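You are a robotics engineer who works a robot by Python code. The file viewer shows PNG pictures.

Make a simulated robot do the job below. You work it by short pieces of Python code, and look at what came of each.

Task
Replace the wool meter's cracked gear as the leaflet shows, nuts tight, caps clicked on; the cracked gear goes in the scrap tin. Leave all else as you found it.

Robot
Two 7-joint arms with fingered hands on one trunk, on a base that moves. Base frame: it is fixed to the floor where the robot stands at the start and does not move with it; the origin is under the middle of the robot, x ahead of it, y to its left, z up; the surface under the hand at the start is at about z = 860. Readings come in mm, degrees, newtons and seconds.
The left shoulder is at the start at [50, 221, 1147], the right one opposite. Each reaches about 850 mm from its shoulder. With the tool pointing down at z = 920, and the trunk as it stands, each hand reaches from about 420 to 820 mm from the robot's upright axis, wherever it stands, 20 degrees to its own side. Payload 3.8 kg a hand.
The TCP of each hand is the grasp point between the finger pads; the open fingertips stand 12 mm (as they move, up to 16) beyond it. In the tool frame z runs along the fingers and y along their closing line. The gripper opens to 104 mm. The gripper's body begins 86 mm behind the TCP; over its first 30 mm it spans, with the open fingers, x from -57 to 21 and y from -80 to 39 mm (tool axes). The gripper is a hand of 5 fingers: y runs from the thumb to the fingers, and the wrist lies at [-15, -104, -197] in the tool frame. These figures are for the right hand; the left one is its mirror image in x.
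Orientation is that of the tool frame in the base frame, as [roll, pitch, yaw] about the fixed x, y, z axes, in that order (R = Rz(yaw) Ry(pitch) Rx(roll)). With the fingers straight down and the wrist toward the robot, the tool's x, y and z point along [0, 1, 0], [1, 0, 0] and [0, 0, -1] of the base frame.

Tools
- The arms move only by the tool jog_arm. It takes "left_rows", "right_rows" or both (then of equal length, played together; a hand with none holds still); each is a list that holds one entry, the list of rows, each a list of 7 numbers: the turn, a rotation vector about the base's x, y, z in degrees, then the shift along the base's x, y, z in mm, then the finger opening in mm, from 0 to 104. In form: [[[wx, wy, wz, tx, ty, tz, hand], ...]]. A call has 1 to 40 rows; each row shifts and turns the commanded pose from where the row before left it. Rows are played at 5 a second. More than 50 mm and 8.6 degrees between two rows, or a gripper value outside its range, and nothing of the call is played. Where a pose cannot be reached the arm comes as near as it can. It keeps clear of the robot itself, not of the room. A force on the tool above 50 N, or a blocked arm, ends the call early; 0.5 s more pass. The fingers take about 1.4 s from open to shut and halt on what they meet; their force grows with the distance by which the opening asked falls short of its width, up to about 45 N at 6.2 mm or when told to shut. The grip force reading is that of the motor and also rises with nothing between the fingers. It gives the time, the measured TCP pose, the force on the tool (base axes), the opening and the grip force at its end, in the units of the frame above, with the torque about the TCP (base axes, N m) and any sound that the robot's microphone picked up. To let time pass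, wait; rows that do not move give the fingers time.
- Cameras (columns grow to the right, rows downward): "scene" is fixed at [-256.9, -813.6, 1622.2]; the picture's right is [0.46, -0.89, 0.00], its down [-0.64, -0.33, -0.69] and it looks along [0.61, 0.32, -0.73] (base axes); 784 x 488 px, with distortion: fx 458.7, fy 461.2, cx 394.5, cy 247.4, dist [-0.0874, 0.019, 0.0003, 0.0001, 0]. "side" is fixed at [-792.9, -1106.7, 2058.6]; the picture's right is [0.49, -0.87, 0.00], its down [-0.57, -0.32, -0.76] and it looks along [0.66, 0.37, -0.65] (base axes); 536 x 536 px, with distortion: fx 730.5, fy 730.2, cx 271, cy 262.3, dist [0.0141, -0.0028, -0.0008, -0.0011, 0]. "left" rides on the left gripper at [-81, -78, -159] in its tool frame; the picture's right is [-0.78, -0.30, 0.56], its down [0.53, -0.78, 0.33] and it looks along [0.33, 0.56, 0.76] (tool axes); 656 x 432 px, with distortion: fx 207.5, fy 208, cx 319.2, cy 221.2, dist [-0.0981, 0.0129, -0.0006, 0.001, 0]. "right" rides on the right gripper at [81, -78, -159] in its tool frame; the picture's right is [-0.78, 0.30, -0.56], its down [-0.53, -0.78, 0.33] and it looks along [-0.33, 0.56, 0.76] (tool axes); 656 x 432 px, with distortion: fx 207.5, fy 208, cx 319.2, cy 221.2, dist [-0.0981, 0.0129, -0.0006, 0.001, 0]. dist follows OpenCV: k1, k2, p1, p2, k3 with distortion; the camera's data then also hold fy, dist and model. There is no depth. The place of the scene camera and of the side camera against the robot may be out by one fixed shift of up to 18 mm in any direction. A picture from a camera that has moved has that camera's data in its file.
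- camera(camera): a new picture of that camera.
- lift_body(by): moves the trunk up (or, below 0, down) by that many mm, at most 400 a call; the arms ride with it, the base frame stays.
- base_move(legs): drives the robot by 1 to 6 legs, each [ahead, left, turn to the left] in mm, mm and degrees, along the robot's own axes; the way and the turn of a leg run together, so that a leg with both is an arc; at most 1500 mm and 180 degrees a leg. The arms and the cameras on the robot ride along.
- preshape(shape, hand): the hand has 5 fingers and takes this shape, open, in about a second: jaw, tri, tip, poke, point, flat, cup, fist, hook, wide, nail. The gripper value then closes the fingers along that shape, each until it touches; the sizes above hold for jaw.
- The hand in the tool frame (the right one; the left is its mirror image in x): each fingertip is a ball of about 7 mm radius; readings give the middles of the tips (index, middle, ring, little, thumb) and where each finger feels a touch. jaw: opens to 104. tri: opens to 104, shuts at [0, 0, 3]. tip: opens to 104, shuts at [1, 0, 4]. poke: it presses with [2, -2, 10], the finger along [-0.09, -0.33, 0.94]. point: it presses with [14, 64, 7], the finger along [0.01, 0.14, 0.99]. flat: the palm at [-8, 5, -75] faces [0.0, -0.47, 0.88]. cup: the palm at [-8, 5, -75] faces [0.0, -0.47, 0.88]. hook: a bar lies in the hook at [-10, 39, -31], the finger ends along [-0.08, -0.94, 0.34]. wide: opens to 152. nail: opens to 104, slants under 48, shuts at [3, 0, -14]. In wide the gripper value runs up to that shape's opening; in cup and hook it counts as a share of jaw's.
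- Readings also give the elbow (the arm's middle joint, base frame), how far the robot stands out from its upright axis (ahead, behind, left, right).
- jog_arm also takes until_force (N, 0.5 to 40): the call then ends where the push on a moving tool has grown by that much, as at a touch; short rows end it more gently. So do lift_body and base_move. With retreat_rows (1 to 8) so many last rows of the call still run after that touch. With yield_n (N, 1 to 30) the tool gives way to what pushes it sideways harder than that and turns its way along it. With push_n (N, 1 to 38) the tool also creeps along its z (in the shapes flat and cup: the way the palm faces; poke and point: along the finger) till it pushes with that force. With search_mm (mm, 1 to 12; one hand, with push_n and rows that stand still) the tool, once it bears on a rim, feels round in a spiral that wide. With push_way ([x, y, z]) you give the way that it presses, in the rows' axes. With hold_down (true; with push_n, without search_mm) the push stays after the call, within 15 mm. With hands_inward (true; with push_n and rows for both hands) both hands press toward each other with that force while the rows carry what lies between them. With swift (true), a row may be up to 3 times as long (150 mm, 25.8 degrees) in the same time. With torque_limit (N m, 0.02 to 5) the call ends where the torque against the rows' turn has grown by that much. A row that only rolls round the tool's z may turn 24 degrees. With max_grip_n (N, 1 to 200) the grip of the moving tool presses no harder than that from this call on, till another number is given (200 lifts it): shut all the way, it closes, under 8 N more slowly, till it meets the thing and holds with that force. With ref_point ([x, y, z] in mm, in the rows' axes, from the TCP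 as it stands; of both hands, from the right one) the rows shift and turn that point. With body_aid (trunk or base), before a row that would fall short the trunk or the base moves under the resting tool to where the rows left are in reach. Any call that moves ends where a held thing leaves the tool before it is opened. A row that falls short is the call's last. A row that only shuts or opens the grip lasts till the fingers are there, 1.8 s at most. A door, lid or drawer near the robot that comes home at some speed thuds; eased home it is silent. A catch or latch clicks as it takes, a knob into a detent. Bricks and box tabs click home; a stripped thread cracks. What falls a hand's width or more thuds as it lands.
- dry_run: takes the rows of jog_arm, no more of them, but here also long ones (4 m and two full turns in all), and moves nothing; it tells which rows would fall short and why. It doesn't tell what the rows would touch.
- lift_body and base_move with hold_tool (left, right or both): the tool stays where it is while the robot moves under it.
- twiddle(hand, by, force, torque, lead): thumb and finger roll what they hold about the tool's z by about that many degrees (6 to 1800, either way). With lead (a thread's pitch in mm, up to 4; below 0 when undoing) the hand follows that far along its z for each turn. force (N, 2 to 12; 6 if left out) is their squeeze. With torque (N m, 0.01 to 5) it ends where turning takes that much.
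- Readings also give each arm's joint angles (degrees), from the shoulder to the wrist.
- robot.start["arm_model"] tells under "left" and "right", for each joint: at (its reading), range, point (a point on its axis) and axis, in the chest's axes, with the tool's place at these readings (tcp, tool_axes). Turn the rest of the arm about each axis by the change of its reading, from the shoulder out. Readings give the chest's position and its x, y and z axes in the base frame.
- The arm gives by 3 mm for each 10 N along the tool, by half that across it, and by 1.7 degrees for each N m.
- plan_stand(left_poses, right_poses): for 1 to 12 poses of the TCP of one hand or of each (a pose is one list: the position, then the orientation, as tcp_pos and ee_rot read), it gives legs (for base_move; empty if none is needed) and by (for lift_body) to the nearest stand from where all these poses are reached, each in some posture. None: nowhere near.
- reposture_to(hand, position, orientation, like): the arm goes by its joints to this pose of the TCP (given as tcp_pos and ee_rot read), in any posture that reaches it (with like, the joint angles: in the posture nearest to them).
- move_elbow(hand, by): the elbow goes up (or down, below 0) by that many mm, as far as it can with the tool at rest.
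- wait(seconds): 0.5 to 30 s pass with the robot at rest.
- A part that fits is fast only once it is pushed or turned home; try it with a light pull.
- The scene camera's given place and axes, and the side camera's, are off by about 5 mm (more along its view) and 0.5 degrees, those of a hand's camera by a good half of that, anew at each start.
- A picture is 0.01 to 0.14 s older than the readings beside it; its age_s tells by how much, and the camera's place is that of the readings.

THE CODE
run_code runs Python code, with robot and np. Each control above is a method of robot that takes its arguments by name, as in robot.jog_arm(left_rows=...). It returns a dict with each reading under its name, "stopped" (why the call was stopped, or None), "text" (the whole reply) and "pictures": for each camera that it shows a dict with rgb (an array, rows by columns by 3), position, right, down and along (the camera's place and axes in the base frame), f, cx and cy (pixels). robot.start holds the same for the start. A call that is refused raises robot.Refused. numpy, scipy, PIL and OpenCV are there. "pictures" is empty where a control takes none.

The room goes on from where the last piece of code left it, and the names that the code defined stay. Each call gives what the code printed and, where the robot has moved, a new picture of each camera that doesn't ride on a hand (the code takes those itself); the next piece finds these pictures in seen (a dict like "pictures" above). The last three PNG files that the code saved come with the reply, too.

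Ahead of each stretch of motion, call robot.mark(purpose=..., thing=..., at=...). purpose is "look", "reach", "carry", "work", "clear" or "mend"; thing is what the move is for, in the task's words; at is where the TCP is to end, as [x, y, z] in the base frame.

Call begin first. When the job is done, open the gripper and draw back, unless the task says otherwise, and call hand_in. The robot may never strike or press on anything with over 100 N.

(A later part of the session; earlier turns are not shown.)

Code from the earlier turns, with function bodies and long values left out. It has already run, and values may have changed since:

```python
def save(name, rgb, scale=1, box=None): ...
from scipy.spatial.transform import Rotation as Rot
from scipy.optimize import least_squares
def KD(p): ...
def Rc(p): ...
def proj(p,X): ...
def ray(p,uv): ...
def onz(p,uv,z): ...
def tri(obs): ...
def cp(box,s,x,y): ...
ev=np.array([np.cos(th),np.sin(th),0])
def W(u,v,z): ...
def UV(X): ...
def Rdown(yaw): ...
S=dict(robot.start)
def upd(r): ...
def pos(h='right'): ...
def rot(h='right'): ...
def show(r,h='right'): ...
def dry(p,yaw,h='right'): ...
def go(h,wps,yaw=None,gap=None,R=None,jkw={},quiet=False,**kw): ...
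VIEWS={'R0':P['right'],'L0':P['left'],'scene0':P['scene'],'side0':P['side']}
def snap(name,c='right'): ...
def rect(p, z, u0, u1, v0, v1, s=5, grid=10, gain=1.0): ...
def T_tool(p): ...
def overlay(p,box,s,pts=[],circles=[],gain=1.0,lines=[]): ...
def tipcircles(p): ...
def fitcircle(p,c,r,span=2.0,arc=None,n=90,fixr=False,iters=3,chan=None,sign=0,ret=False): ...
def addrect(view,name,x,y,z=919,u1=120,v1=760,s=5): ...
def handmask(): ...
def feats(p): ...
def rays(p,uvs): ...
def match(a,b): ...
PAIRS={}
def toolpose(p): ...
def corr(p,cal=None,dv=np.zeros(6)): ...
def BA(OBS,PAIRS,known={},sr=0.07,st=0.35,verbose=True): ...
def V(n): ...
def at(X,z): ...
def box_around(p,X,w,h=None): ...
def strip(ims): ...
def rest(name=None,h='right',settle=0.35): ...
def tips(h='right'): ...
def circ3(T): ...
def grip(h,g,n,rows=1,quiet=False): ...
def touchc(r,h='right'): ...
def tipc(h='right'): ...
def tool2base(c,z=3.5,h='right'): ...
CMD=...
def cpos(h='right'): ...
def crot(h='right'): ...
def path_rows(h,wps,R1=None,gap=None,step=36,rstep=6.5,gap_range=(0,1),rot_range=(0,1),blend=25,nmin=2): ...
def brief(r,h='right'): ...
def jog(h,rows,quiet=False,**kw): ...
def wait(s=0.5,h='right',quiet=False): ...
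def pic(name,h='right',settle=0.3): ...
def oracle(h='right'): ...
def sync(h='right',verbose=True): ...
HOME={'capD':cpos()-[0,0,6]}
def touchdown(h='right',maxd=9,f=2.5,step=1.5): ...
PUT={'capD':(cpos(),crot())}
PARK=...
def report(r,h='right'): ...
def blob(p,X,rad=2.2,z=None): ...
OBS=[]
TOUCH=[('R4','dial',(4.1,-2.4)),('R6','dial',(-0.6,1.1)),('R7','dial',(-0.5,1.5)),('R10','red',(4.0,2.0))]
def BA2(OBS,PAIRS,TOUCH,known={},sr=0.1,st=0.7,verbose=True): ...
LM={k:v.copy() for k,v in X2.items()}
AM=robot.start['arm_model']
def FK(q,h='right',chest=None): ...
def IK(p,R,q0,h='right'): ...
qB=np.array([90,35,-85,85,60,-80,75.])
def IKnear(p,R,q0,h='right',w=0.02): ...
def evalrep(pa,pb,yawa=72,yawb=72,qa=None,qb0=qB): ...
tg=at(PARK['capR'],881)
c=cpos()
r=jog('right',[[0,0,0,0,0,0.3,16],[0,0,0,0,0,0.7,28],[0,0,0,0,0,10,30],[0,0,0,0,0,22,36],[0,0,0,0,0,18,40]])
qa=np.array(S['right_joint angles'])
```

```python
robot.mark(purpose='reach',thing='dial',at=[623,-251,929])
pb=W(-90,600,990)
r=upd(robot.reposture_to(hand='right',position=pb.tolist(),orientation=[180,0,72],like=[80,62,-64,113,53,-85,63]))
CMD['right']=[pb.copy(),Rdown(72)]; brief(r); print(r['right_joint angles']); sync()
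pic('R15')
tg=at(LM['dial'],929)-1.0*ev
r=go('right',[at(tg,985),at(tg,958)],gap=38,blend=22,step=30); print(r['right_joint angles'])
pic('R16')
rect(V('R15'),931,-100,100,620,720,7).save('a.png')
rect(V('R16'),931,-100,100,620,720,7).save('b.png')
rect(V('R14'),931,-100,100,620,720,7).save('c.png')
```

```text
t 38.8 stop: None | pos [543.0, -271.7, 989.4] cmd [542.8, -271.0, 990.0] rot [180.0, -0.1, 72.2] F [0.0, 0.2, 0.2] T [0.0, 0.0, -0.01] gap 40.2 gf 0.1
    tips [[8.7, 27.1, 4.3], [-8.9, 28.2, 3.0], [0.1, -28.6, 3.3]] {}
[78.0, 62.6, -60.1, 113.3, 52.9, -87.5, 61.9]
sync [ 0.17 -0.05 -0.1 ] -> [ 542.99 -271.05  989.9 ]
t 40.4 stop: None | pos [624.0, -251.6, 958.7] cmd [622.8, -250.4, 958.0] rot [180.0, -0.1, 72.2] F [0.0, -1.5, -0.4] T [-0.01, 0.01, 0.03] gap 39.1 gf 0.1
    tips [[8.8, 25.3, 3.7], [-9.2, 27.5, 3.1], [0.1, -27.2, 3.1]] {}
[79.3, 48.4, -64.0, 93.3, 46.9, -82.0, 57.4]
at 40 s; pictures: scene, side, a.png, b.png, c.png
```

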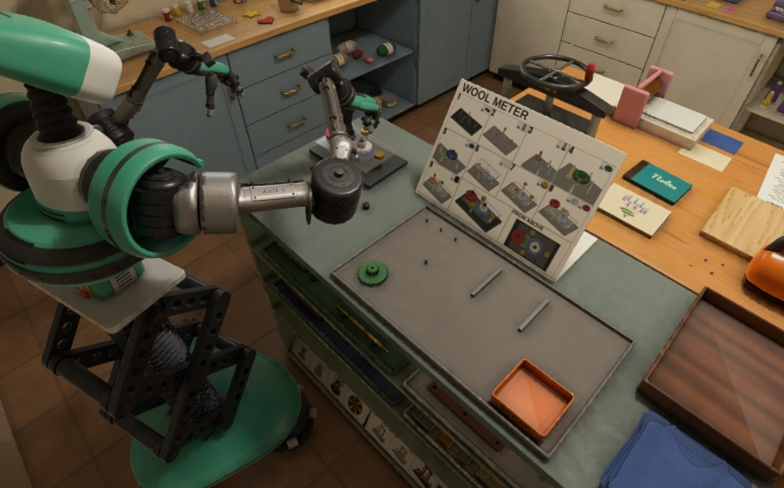

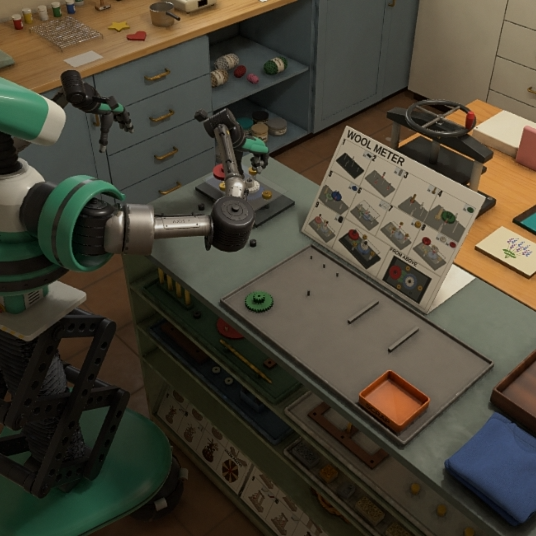

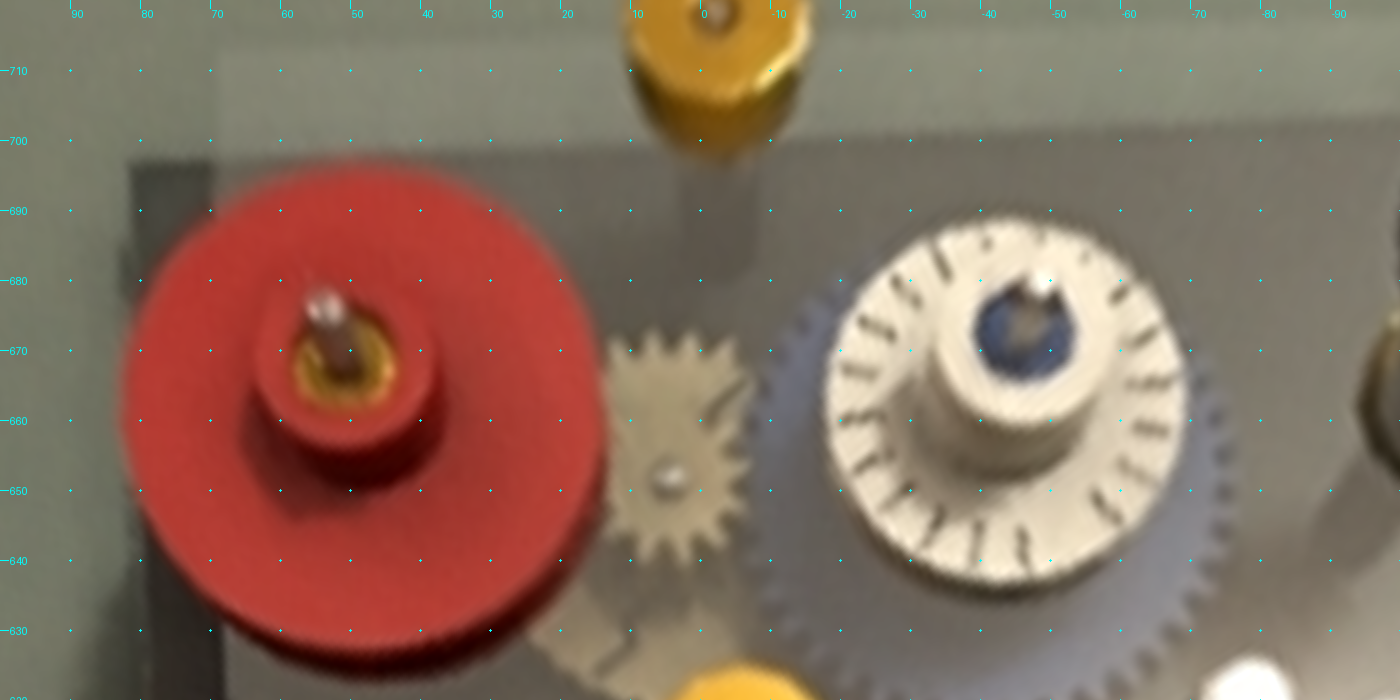

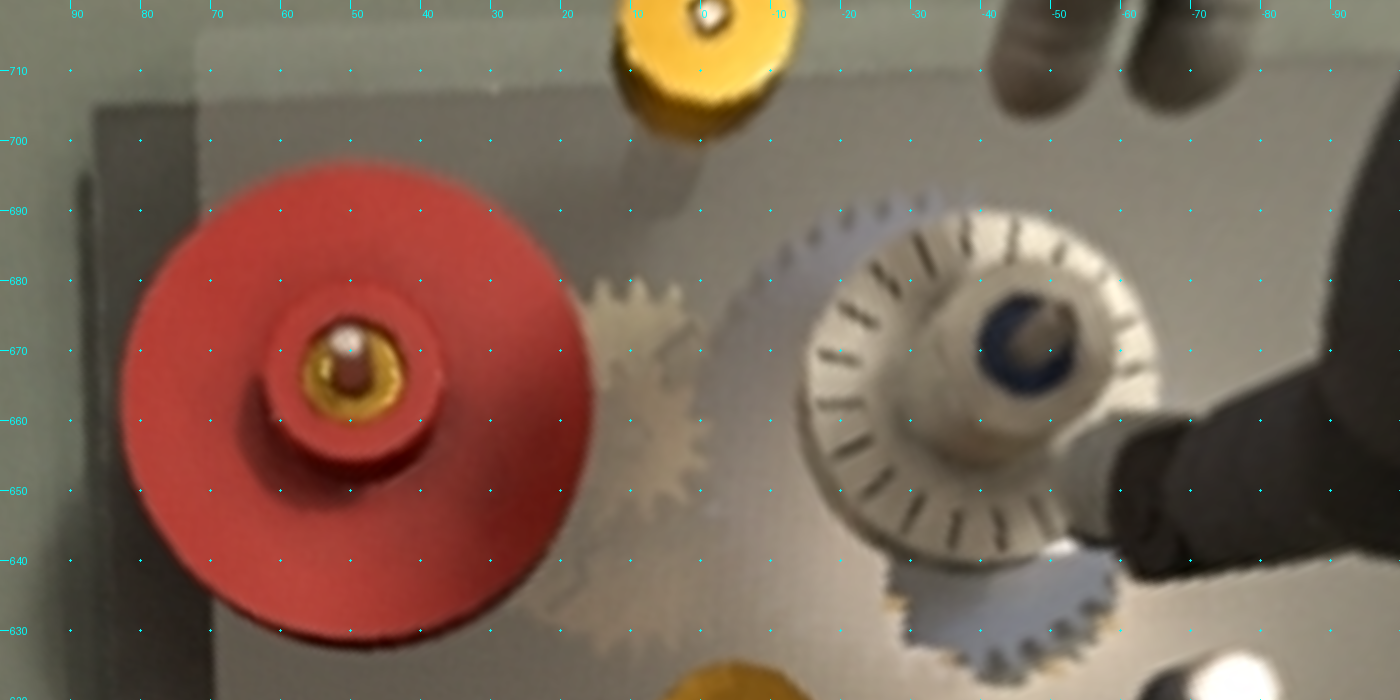

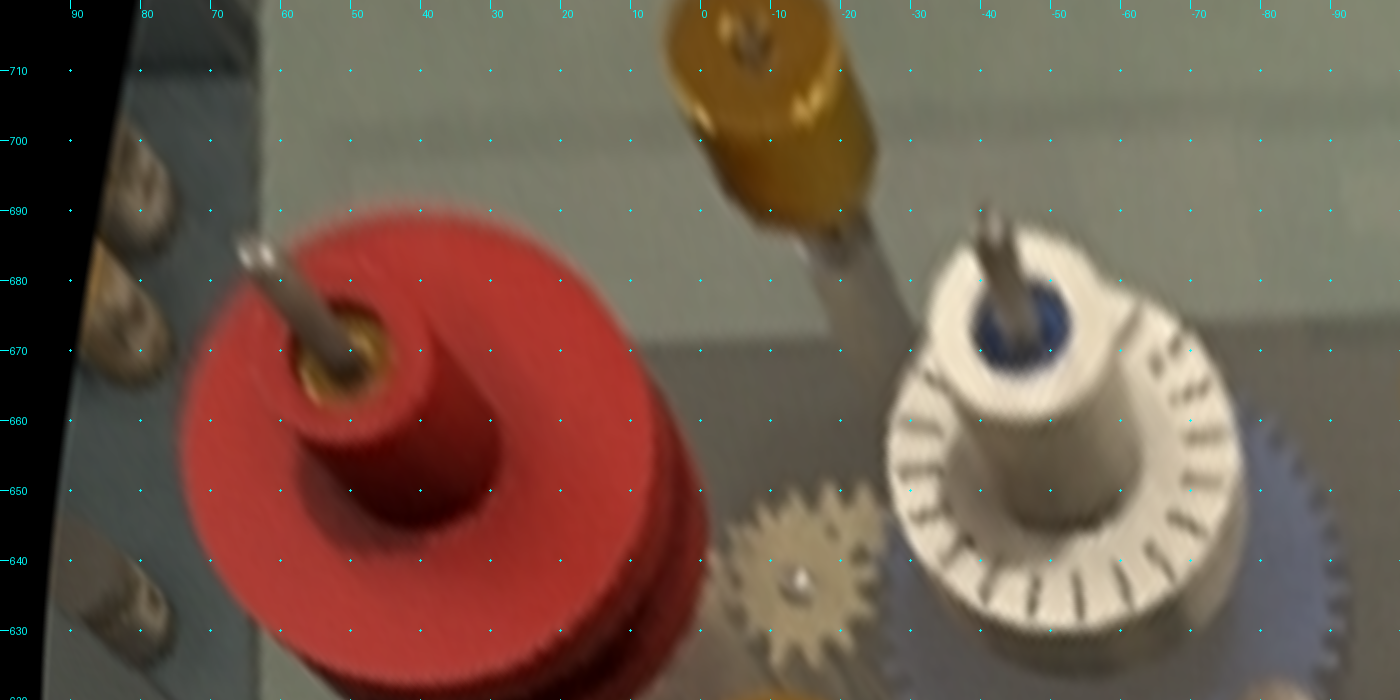

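```python
def addobs(n,k,X_): OBS.append((n,k,proj(V(n),X_)[0]))
for n in ['R14','R15','R16']:
    q=V(n)
    for k in ['nutFar','nutNear','nutRight']:
        c,f=blob(q,LM[k]); print(n,k,(c-LM[k]).round(1),round(f,2))
        if f<0.2: addobs(n,k,c)
    for k,c0,r0 in [('red2',at(LM['red'],921.3),35.7),('dial2',at(LM['dial'],917.5),26.4),('redbore',at(LM['red'],931.5),7),('dialbore',at(LM['dial'],932),7)]:
        c,rr,qq=fitcircle(q,c0,r0,2.5 if r0>10 else 2.0); print(n,k,(c-c0).round(1),round(rr,2),round(qq,2))
        if qq>0.45: addobs(n,k,c)
def addr(n,k,x,y,z=931,u1=100,v1=720,s=7): addobs(n,k,W(u1-x/s,v1-y/s,z))
addr('R15','pinR',325,305); addr('R16','pinR',348,342); addr('R14','pinR',257,255)
addr('R15','pinD',1040,280); addr('R16','pinD',1057,322); addr('R14','pinD',995,228)
addr('R15','pin',671,476); addr('R14','pin',799,580)
for a,b in [('R14','R15'),('R15','R16'),('R1','R14'),('R2b','R15'),('R16','R9')]:
    ca,cb,e=match(a,b); PAIRS[a,b]=(ca[::2],cb[::2],e[::2])
cal2,C2,X2=BA2(OBS,PAIRS,TOUCH,known={'dial':(np.array([623,-252,917.3]),[50,50,0.7])})
```

```text
R14 nutFar [3.4 2.1 0. ] 0.1
R14 nutNear [-0.5 -0.8  0. ] 0.21
R14 nutRight [-0.2 -0.7  0. ] 0.34
R14 red2 [ 0.1 -0.9  0. ] 35.85 0.91
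R14 dial2 [ 0.4 -0.9  0. ] 27.1 0.8
R14 redbore [ 3.  -0.4  0. ] 7.07 0.71
R14 dialbore [ 1.4 -0.9  0. ] 7.16 0.87
R15 nutFar [-1.1 -2.4  0. ] 0.43
R15 nutNear [0.2 0.  0. ] 0.06
R15 nutRight [-1.8  2.5  0. ] 0.76
R15 red2 [ 0.6 -0.5  0. ] 36.14 0.81
R15 dial2 [ 0.6 -0.5  0. ] 27.15 0.94
R15 redbore [ 1.9 -0.5  0. ] 5.83 0.57
R15 dialbore [ 0.9 -0.8  0. ] 7.19 0.84
R16 nutFar [-1.7 -0.   0. ] 0.08
R16 nutNear [-0.7 -0.4  0. ] 0.11
R16 nutRight [-1.2  3.   0. ] 0.8
R16 red2 [-1.1 -0.9  0. ] 35.6 0.94
R16 dial2 [-0.6 -0.1  0. ] 26.81 0.77
R16 redbore [-1.2 -0.8  0. ] 6.65 0.97
R16 dialbore [-0.6 -0.6  0. ] 7.25 0.78
cal [-0.01 -0.19 -0.13  3.64 -1.04 -3.57] sd [0.18 0.17 0.15 0.77 0.77 1.22]
R0 [ 0.   -0.04 -0.09  0.23 -0.   -0.18] true [ 451.63 -322.4  1025.82] cmd None
R1 [ 0.13  0.11 -0.02  0.48 -0.3  -0.34] true [ 548.88 -283.46  994.93] cmd None
R10 [-0.06 -0.01 -0.06  0.34 -0.08 -0.5 ] true [ 647.06 -160.52  941.62] cmd [ 647.97 -158.57  943.2 ]
R14 [ 0.02  0.02 -0.04 -0.54  0.17 -0.1 ] true [ 458.12 -356.27  925.39] cmd [ 458.66 -357.23  925.5 ]
R15 [-0.01 -0.06  0.09 -0.27 -0.19 -0.51] true [ 542.98 -269.91  989.47] cmd [ 542.99 -271.05  989.9 ]
R16 [ 0.14 -0.09 -0.01  0.68  0.6   1.61] true [ 624.07 -250.9   957.68] cmd [ 622.82 -250.4   958.  ]
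R2b [-0.05  0.07  0.05  0.56 -0.69  0.02] true [ 618.92 -251.54  968.65] cmd None
R3 [-0.05 -0.02  0.03 -0.67 -0.07  0.43] true [ 624.41 -255.03  942.28] cmd None
R4 [ 0.04  0.02  0.    0.45  0.78 -0.16] true [ 624.44 -255.03  941.57] cmd None
R5 [-0.05 -0.02 -0.02 -0.19 -0.23 -0.22] true [ 623.35 -250.4   941.27] cmd None
R6 [-0.01  0.01 -0.05 -0.42  0.01  1.66] true [ 622.86 -250.98  940.67] cmd None
R7 [-0.03  0.05  0.03 -0.32  0.48 -0.  ] true [ 622.86 -249.83  947.46] cmd [ 622.41 -249.85  947.5 ]
R9 [-0.01 -0.01  0.1  -0.24 -0.25  0.26] true [ 648.95 -158.72  961.24] cmd [ 647.97 -158.57  962.  ]
dial [ 623.78 -250.72  917.15] [-45.69 670.72 917.15] [0.1 0.3 0.  0.  0.1]
dial2 [ 624.51 -251.49  916.43] [-46.19 671.66 916.43] [0.  0.1 0.1]
dialbore [ 624.26 -251.46  931.96] [-46.25 671.42 931.96] [0.  0.1 0.1]
knob [ 566.81 -269.38  924.82] [-81.04 622.31 924.82] [0.4 0.2 0.1]
nutFar [ 686.82 -224.94  926.39] [ -1.69 722.72 926.39] [0.6 0.7 0.1 0.1 0.1 0.  0.1 0.1 0.5 0.8 0.1]
nutNear [ 582.32 -195.85  924.85] [ -6.32 614.34 924.85] [0.1 0.  0.  0.1 0.1 0.1 0.1 0.  0.4 0.  0.3 0.1]
nutRight [ 603.62 -315.31  926.09] [-113.35  671.51  926.09] [0.3 0.4 0.5]
pin [ 638.17 -201.92  900.43] [  5.17 669.33 900.43] [0.6 0.5 0.2 0.1 0.3]
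pinD [ 623.98 -251.9   941.39] [-46.75 671.29 941.39] [0.4 0.8 0.4]
pinR [ 650.43 -158.3   942.09] [ 50.44 667.51 942.09] [0.2 0.1 0.3]
red [ 650.18 -157.95  921.14] [ 50.7  667.17 921.14] [0.1 0.2 0.1 0.  0.1 0.  0.1 0.1]
red2 [ 650.72 -158.35  920.4 ] [ 50.48 667.81 920.4 ] [0.1 0.1 0.1]
redbore [ 650.35 -158.48  932.39] [ 50.24 667.49 932.39] [0.6 0.2 0.5]
R4 dial [-0.34  0.33]
R6 dial [-0.03 -1.18]
R7 dial [ 0.39 -0.05]
R10 red [0.01 0.61]
at 40 s; pictures: none, as the robot has not moved
```

```python
CAL=cal2.copy()
LM.update({'dial':np.array([624.1,-251.4,916.7]),'red':np.array([650.4,-158.3,920.8]),'pin':np.array([638.1,-201.85,900.5]),'pinD':np.array([624.1,-251.5,941.6]),'pinR':np.array([650.4,-158.3,941.9]),'nutFar':np.array([688.0,-225.8,924.6])})
tg=np.array([622.4,-250.7,930.0])
robot.mark(purpose='reach',thing='dial',at=tg.tolist())
r=go('right',[tg],step=14,quiet=True)
r=grip('right',0,14); report(r); pic('R17'); HOME['dial']=cpos()
tc=touchc(r)
if tc is not None and np.linalg.norm(tc[0]-[0,1.1])<2.5 and tc[2]<5.5:
    robot.mark(purpose='carry',thing='dial',at=at(PARK['dial'],880).tolist())
    r=jog('right',[[0,0,0,0,0,2,0]]*3+[[0,0,0,0,0,0,0]]*1); report(r)
pic('R18'); pic('L18','left')
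strip([overlay(V('R18'),(250,200,370,320),6,gain=1.3),overlay(VIEWS['L18'],(490,10,610,130),6,gain=1.5)]).save('a.png')
```

```text
t 43.1 stop: None | pos [623.1, -251.2, 929.0] cmd [622.4, -250.7, 930.0] rot [180.0, -0.1, 72.2] F [1.1, 0.1, 0.5] T [0.0, 0.03, -0.01] gap 18.9 gf 14.0
    tips [[8.0, 13.6, 3.8], [-9.2, 14.4, 3.0], [0.6, -18.1, 2.3]] {'right_mean force': [0.29, 0.13, -0.33], 'right_touch': [[5.7, 10.4, 3.9], [-7.9, 11.2, 3.2], None, None, [-1.1, -13.0, 2.8]]}
   touch centre [-1.74 -0.13] r 12.89 z 3.3 base [ 621.74 -252.32  926.5 ]
   tips centre [-1.3  -0.94] r 10.26 base [ 621.1  -251.64  926.5 ]
t 44.2 stop: None | pos [622.7, -249.8, 934.9] cmd [622.4, -250.7, 936.0] rot [180.0, -0.1, 72.2] F [0.5, 0.9, -0.1] T [0.01, 0.03, -0.01] gap 18.7 gf 14.1
    tips [[9.5, 13.8, 4.2], [-9.2, 14.4, 3.0], [0.2, -17.3, 2.4]] {'right_touch': [[6.0, 10.5, 3.6], [-8.7, 10.7, 2.6], None, None, [-1.3, -12.2, 2.8]]}
   touch centre [-1.49  0.38] r 12.59 z 3.0 base [ 622.31 -252.23  932.5 ]
   tips centre [-0.31 -0.21] r 10.1 base [ 622.11 -250.93  932.5 ]
at 44 s; pictures: scene, side, a.png
```

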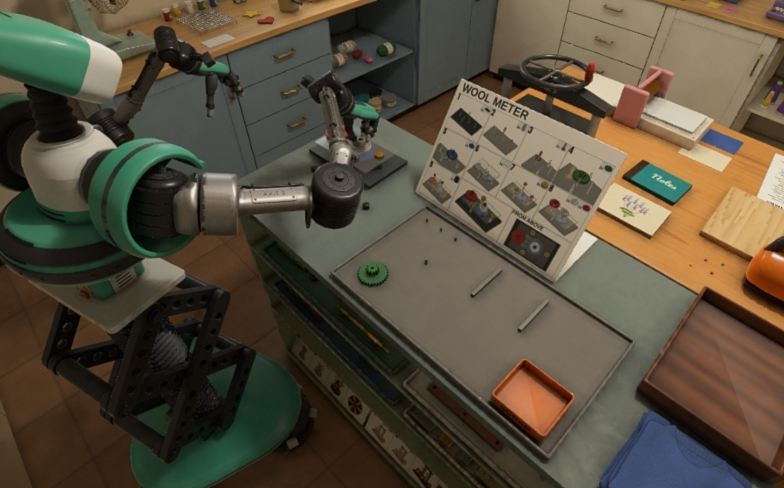

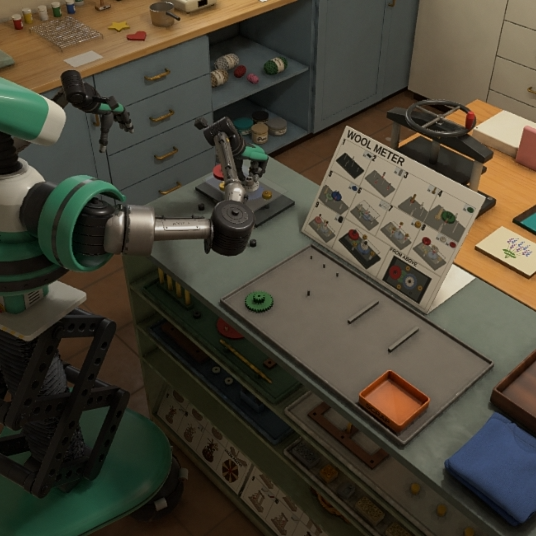

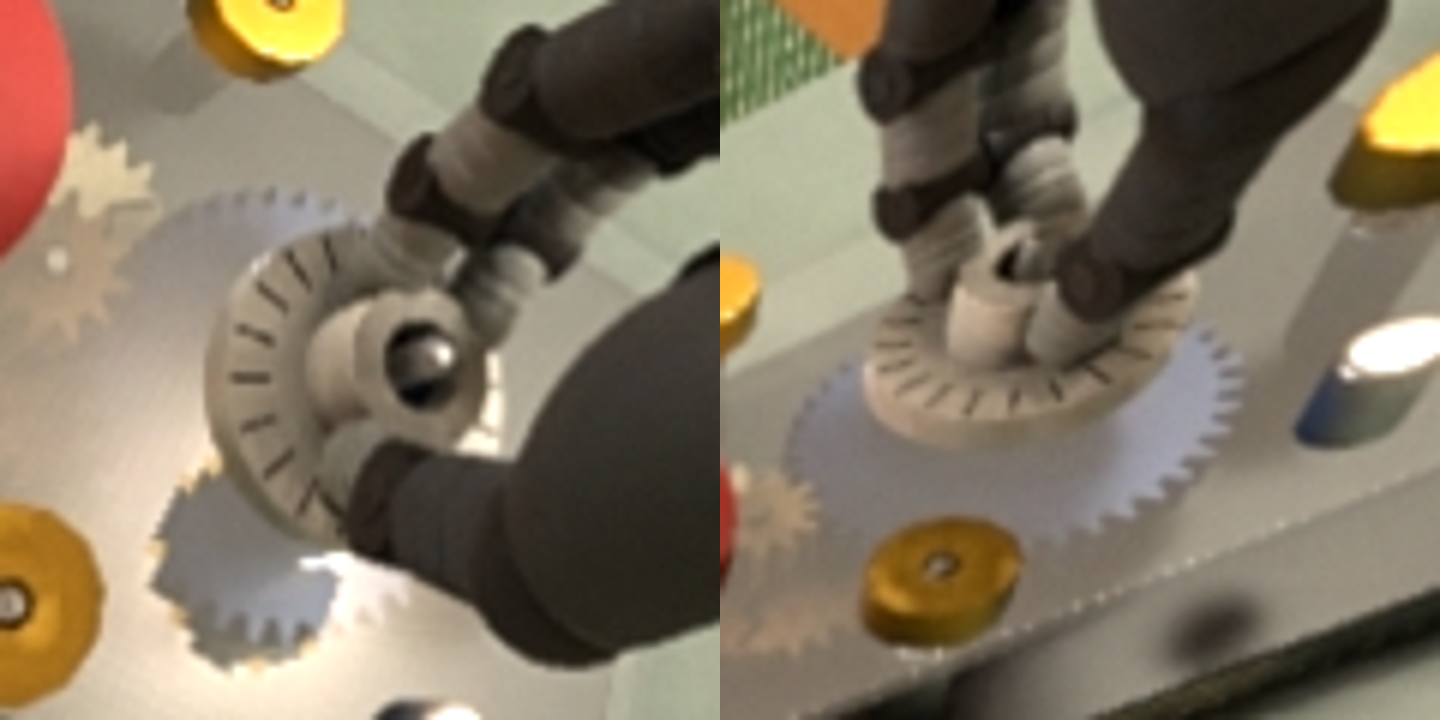

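```python
tg=at(PARK['dial'],885)
robot.mark(purpose='carry',thing='dial',at=at(tg,879).tolist())
c=cpos()
r=go('right',[at(c,968)],step=12,quiet=True); pic('R19',settle=0.1)
r=go('right',[at(c,985),at(tg,965),tg],blend=[15,45],step=34); report(r)
r=touchdown(maxd=12); report(r)
pic('R20'); strip([overlay(V('R19'),(240,200,370,330),6,gain=1.3),overlay(V('R20'),(240,200,370,330),6,gain=1.3)]).save('a.png')
```

```text
t 48.1 stop: None | pos [476.6, -294.3, 884.7] cmd [477.5, -294.0, 885.0] rot [180.0, -0.1, 72.2] F [-0.7, -0.3, -1.5] T [-0.01, 0.01, -0.02] gap 18.7 gf 14.2
    tips [[9.5, 13.8, 4.2], [-9.2, 14.4, 3.0], [0.2, -17.3, 2.4]] {'right_touch': [[6.9, 10.0, 2.8], [-8.3, 11.4, 3.8], None, None, [-1.1, -12.5, 2.9]]}
   touch centre [-1.65  0.37] r 12.88 z 3.2 base [ 477.38 -295.64  881.5 ]
   tips centre [-0.31 -0.21] r 10.1 base [ 477.24 -294.18  881.5 ]
t 49.4 stop: stopped in row 4 (right hand): the force on the tool changed by as much as was asked; the commanded pose now lies on the row's line, as far along as the tool got | pos [476.6, -294.2, 882.5] cmd [477.5, -294.0, 873.0] rot [180.0, -0.1, 72.2] F [0.1, 0.2, 1.3] T [0.0, -0.05, -0.02] gap 18.3 gf 13.8
    tips [[9.5, 13.8, 4.2], [-9.2, 14.4, 3.0], [0.3, -16.9, 2.3]] {'right_touch': [[6.5, 10.2, 4.8], [-8.4, 10.6, 3.1], None, None, [-1.2, -12.2, 1.8]], 'stopped in row 4 (right hand)': "the force on the tool changed by as much as was asked; the commanded pose now lies on the row's line, as far along as the tool got"}
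sync [-0.15  0.08  9.27] -> [ 477.38 -293.87  882.27]
   touch centre [-1.22  0.33] r 12.53 z 3.2 base [ 477.32 -295.13  878.77]
   tips centre [-0.3   0.01] r 9.92 base [ 477.3  -294.16  878.77]
at 49 s; pictures: scene, side, a.png
```

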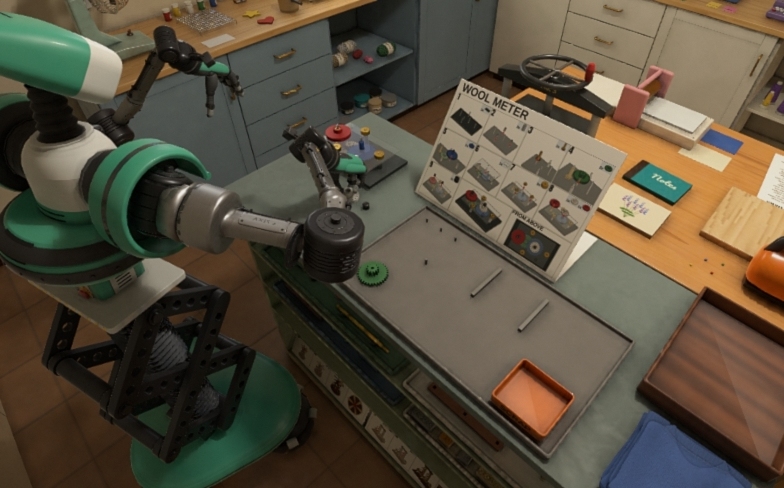

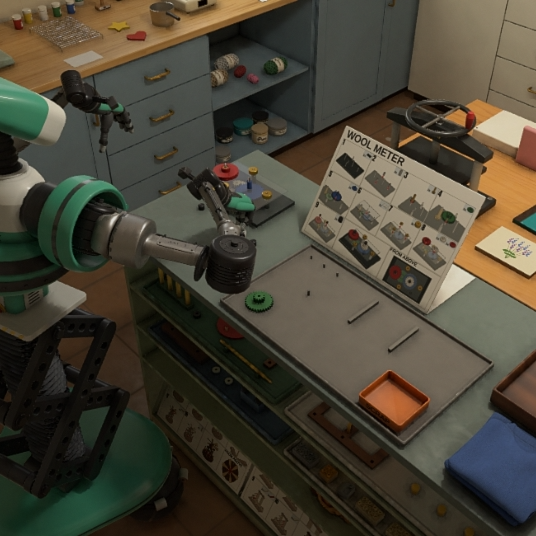

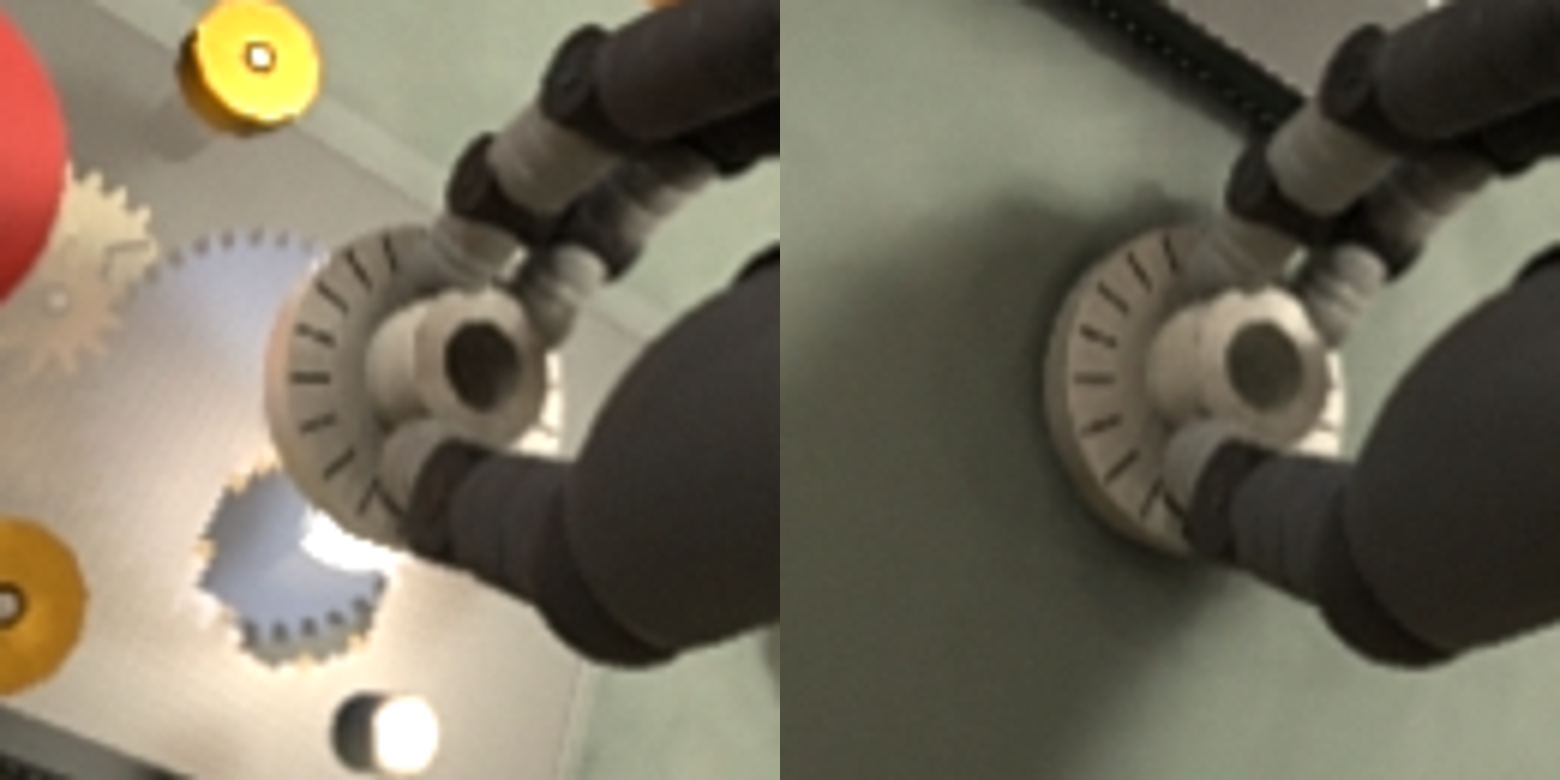

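```python
def release(g1,g2,up=0.5,h='right'):
    return jog(h,[[0,0,0,0,0,up*0.4,g1],[0,0,0,0,0,up*0.6,g2]],quiet=True)
def fkpos(h='right'): return FK(S[h+'_joint angles'],h)[0]
PUT['dial']=(cpos(),crot())
robot.mark(purpose='clear',thing='dial',at=at(cpos(),910).tolist())
release(28,38)
tg=at(LM['red'],933.5)-0.7*ev
robot.mark(purpose='reach',thing='red wheel',at=tg.tolist())
c=cpos()
r=go('right',[at(c,975),at(tg,985),at(tg,956)],blend=[50,22],step=36); print(r['right_joint angles'],fkpos())
pic('R21'); q=V('R21'); print(toolpose(VIEWS['R21'])[1])
for k in ['nutFar','nutNear','nutRight']:
    c,f=blob(q,LM[k]); print(k,(c-LM[k]).round(1),round(f,2))
for k,c0,r0 in [('red2',at(LM['red'],920.8),35.7),('redbore',at(LM['red'],932.2),7)]:
    c,rr,qq=fitcircle(q,c0,r0,2.5 if r0>10 else 2.0); print(k,(c-c0).round(1),round(rr,2),round(qq,2))
pic('L21','left')
overlay(q,(220,170,420,370),5,gain=1.2,circles=[(at(LM['red'],920.8),35.7),(at(LM['red'],932.2),12)]).save('a.png')
overlay(VIEWS['L21'],(490,10,620,130),8,gain=1.4).save('b.png')
```

```text
t 54.5 stop: None | pos [650.2, -156.4, 956.2] cmd [649.7, -158.1, 956.0] rot [180.0, -0.1, 72.2] F [0.4, 0.6, 0.1] T [-0.01, 0.01, -0.01] gap 38.2 gf 0.0
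    tips [[8.6, 26.1, 4.9], [-8.9, 25.9, 4.3], [0.4, -26.6, 2.2]] {}
[81.4, 32.1, -65.5, 83.6, 40.9, -85.9, 61.6] [ 649.72 -157.62  956.89]
[ 649.3  -157.19  955.99]
nutFar [1.7 1.  0. ] 0.31
nutNear [-0.9 -0.5  0. ] 0.1
nutRight [-1.6  1.   0. ] 0.39
red2 [-1.3 -0.6  0. ] 36.73 0.59
redbore [-0.9  0.3  0. ] 6.54 0.84
at 54 s; pictures: scene, side, a.png, b.png
```

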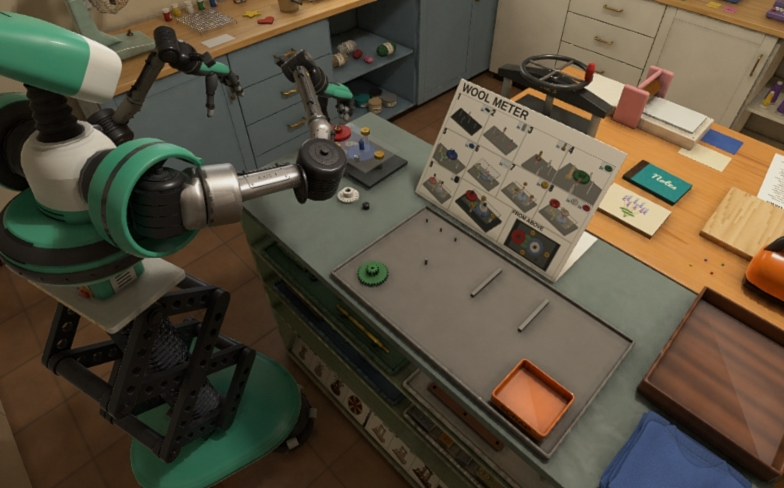

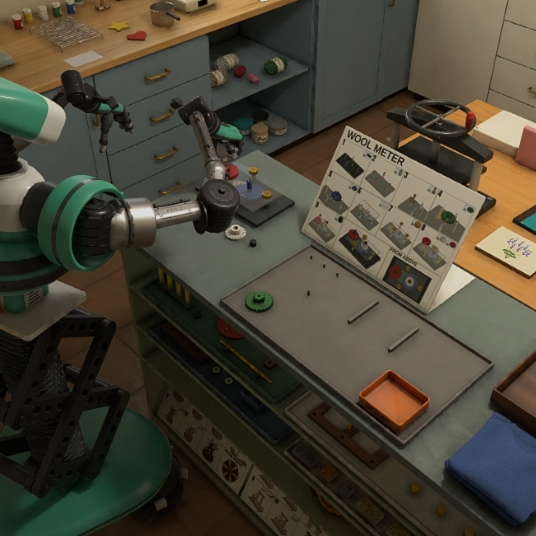

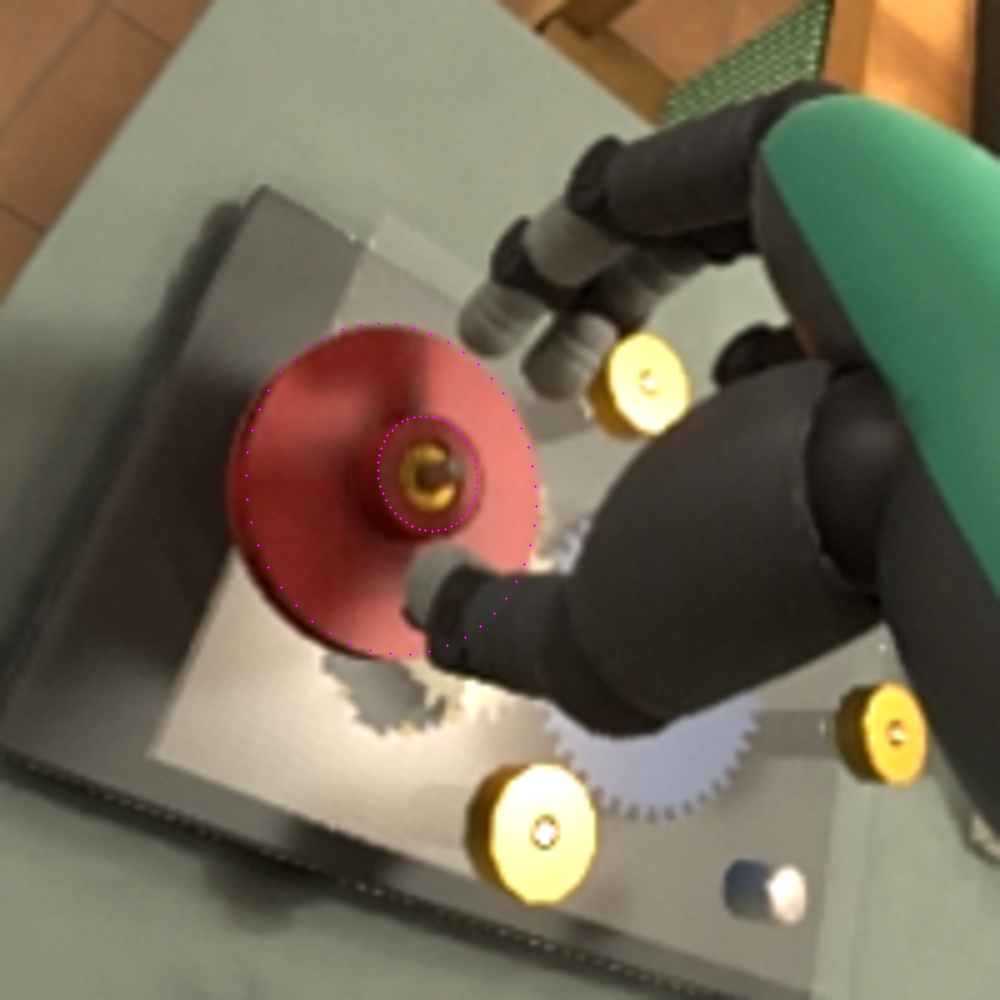

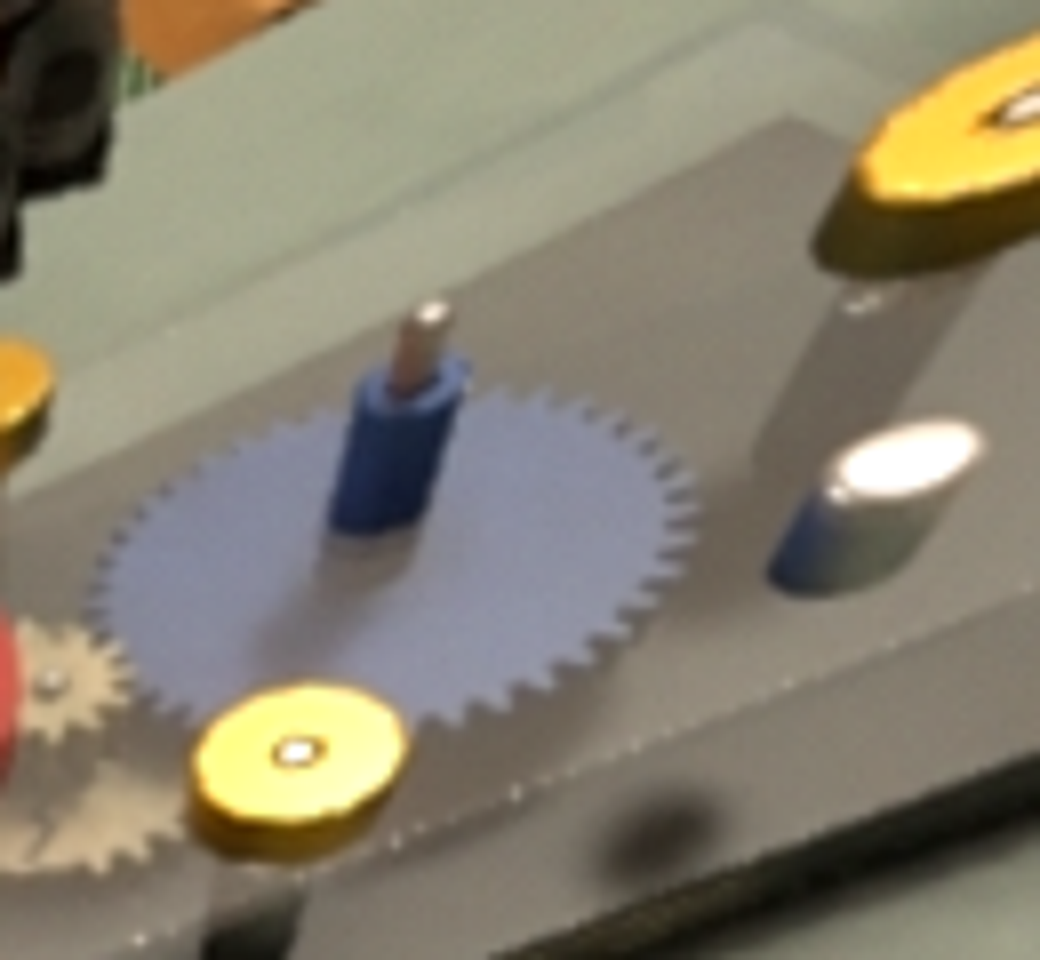

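```python
tg=np.array([649.4,-158.8,933.5])
robot.mark(purpose='reach',thing='red wheel',at=tg.tolist())
r=go('right',[tg],step=14,quiet=True)
r=grip('right',0,14); report(r); pic('R22'); HOME['red']=cpos()
tc=touchc(r)
if tc is not None and np.linalg.norm(tc[0]-[0,0.7])<2.5 and tc[2]<5.5:
    robot.mark(purpose='carry',thing='red wheel',at=at(PARK['red'],886).tolist())
    r=jog('right',[[0,0,0,0,0,2,0],[0,0,0,0,0,4,0],[0,0,0,0,0,4,0],[0,0,0,0,0,2,0]]); report(r)
pic('R23'); pic('L23','left')
strip([overlay(V('R23'),(240,200,370,330),6,gain=1.3),overlay(VIEWS['L23'],(410,30,540,160),6,gain=1.5)]).save('a.png')
```

```text
t 57.2 stop: None | pos [649.8, -159.8, 934.8] cmd [649.4, -158.8, 933.5] rot [180.0, -0.1, 72.2] F [1.2, -0.1, 1.0] T [0.01, 0.02, -0.01] gap 17.8 gf 9.7
    tips [[8.9, 15.2, 4.4], [-8.0, 13.3, 4.7], [-0.1, -16.8, 3.2]] {'right_mean force': [0.21, -0.21, 0.18], 'right_touch': [[6.9, 11.2, 4.6], [-6.8, 10.0, 5.2], None, None, [2.0, -12.9, 4.3]]}
   touch centre [ 0.99 -0.15] r 12.79 z 4.7 base [ 649.57 -157.81  930.  ]
   tips centre [ 2.07 -0.14] r 9.8 base [ 649.9  -156.79  930.  ]
t 58.7 stop: stopped in row 4 (right hand): the held thing left the tool; the commanded pose is now the measured one | pos [649.8, -159.1, 947.2] cmd [649.4, -158.8, 945.5] rot [-179.9, 0.0, 72.1] F [0.2, -0.1, -0.3] T [0.03, -0.02, 0.02] gap 8.6 gf 7.2
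    tips [[8.8, 6.3, 3.0], [-8.8, 7.3, 3.8], [0.0, -8.2, 0.5]] {'stopped in row 4 (right hand)': 'the held thing left the tool; the commanded pose is now the measured one'}
   tips centre [-0.28  1.89] r 3.09 base [ 651.11 -159.65  942.  ]
at 59 s; pictures: scene, side, a.png
```

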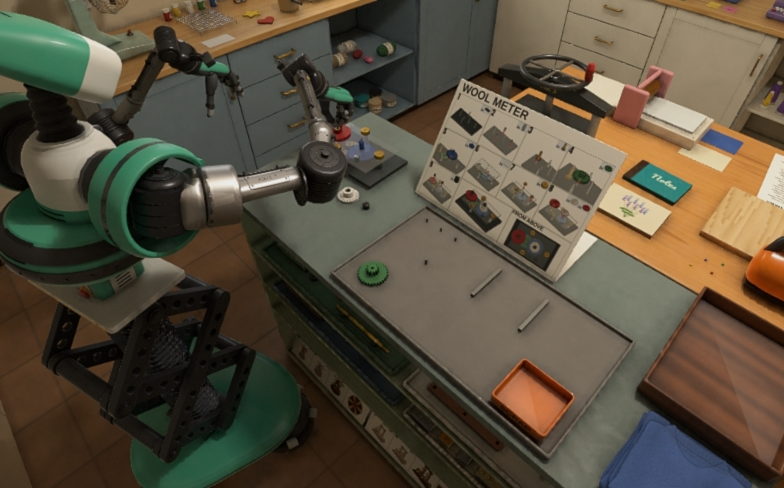

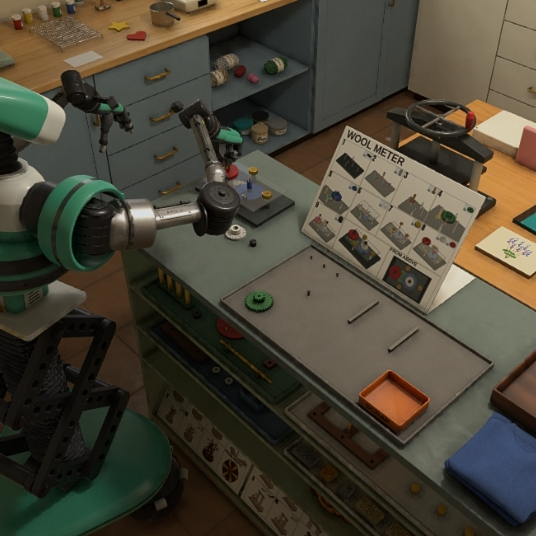

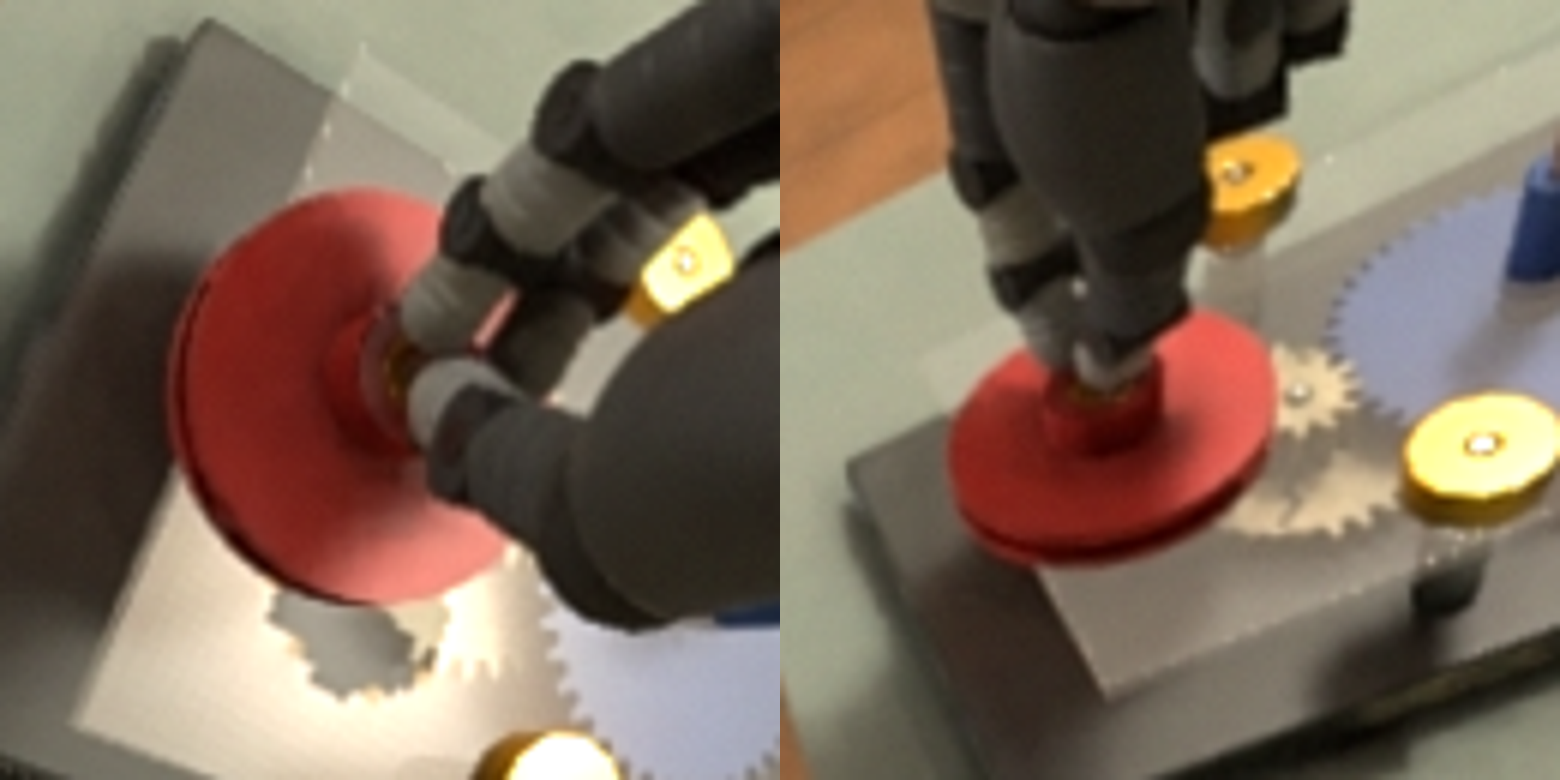

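```python
sync()
robot.mark(purpose='mend',thing='red wheel',at=[649.6,-158.4,931])
r=jog('right',[[0,0,0,0,0,0,36]],quiet=True)
r=go('right',[[649.6,-158.4,935]],step=10,quiet=True)
r=touchdown(maxd=9,f=2.0); print(fkpos())
r=jog('right',[[0,0,0,0,0,0.5,36]],quiet=True)
r=grip('right',0,14); report(r); pic('R24'); HOME['red']=cpos(); print(fkpos(),toolpose(VIEWS['R24'])[1])
pic('L24','left')
strip([overlay(V('R24'),(240,200,370,330),6,gain=1.3),overlay(VIEWS['L24'],(410,30,540,160),6,gain=1.5)]).save('a.png')
```

```text
sync [-0.16  0.18  0.68] -> [ 649.24 -158.62  946.18]
t 62.1 stop: stopped in row 5 (right hand): the force on the tool changed by as much as was asked; the commanded pose now lies on the row's line, as far along as the tool got | pos [648.6, -157.8, 929.8] cmd [649.6, -158.4, 926.0] rot [-179.9, 0.0, 72.1] F [-0.2, -0.7, 0.6] T [0.0, -0.04, 0.01] gap 37.6 gf 0.1
    tips [[8.1, 25.2, 4.3], [-8.9, 24.4, 2.9], [-0.1, -25.4, 3.3]] {'right_touch': [None, [-13.2, 23.9, 11.9], None, None, None], 'stopped in row 5 (right hand)': "the force on the tool changed by as much as was asked; the commanded pose now lies on the row's line, as far along as the tool got"}
sync [-0.13 -0.04  4.73] -> [ 649.47 -158.44  930.73]
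[ 649.02 -158.67  932.53]
t 63.1 stop: None | pos [648.4, -157.9, 929.8] cmd [649.5, -158.4, 931.2] rot [-179.9, 0.0, 72.1] F [-0.5, 0.0, 1.7] T [-0.01, 0.02, 0.0] gap 26.8 gf 0.1
    tips [[8.5, 19.9, 3.6], [-9.4, 16.5, 4.2], [-0.1, -21.2, 3.0]] {'right_mean force': [-0.17, 0.08, 0.81], 'right_touch': [None, [-8.9, 13.0, 7.3], None, None, [4.0, -24.3, 11.7]]}
   tips centre [ 3.09 -0.42] r 14.03 base [ 650.03 -155.37  927.73]
[ 648.19 -158.45  931.45] [ 648.6  -156.31  931.83]
at 63 s; pictures: scene, side, a.png
```

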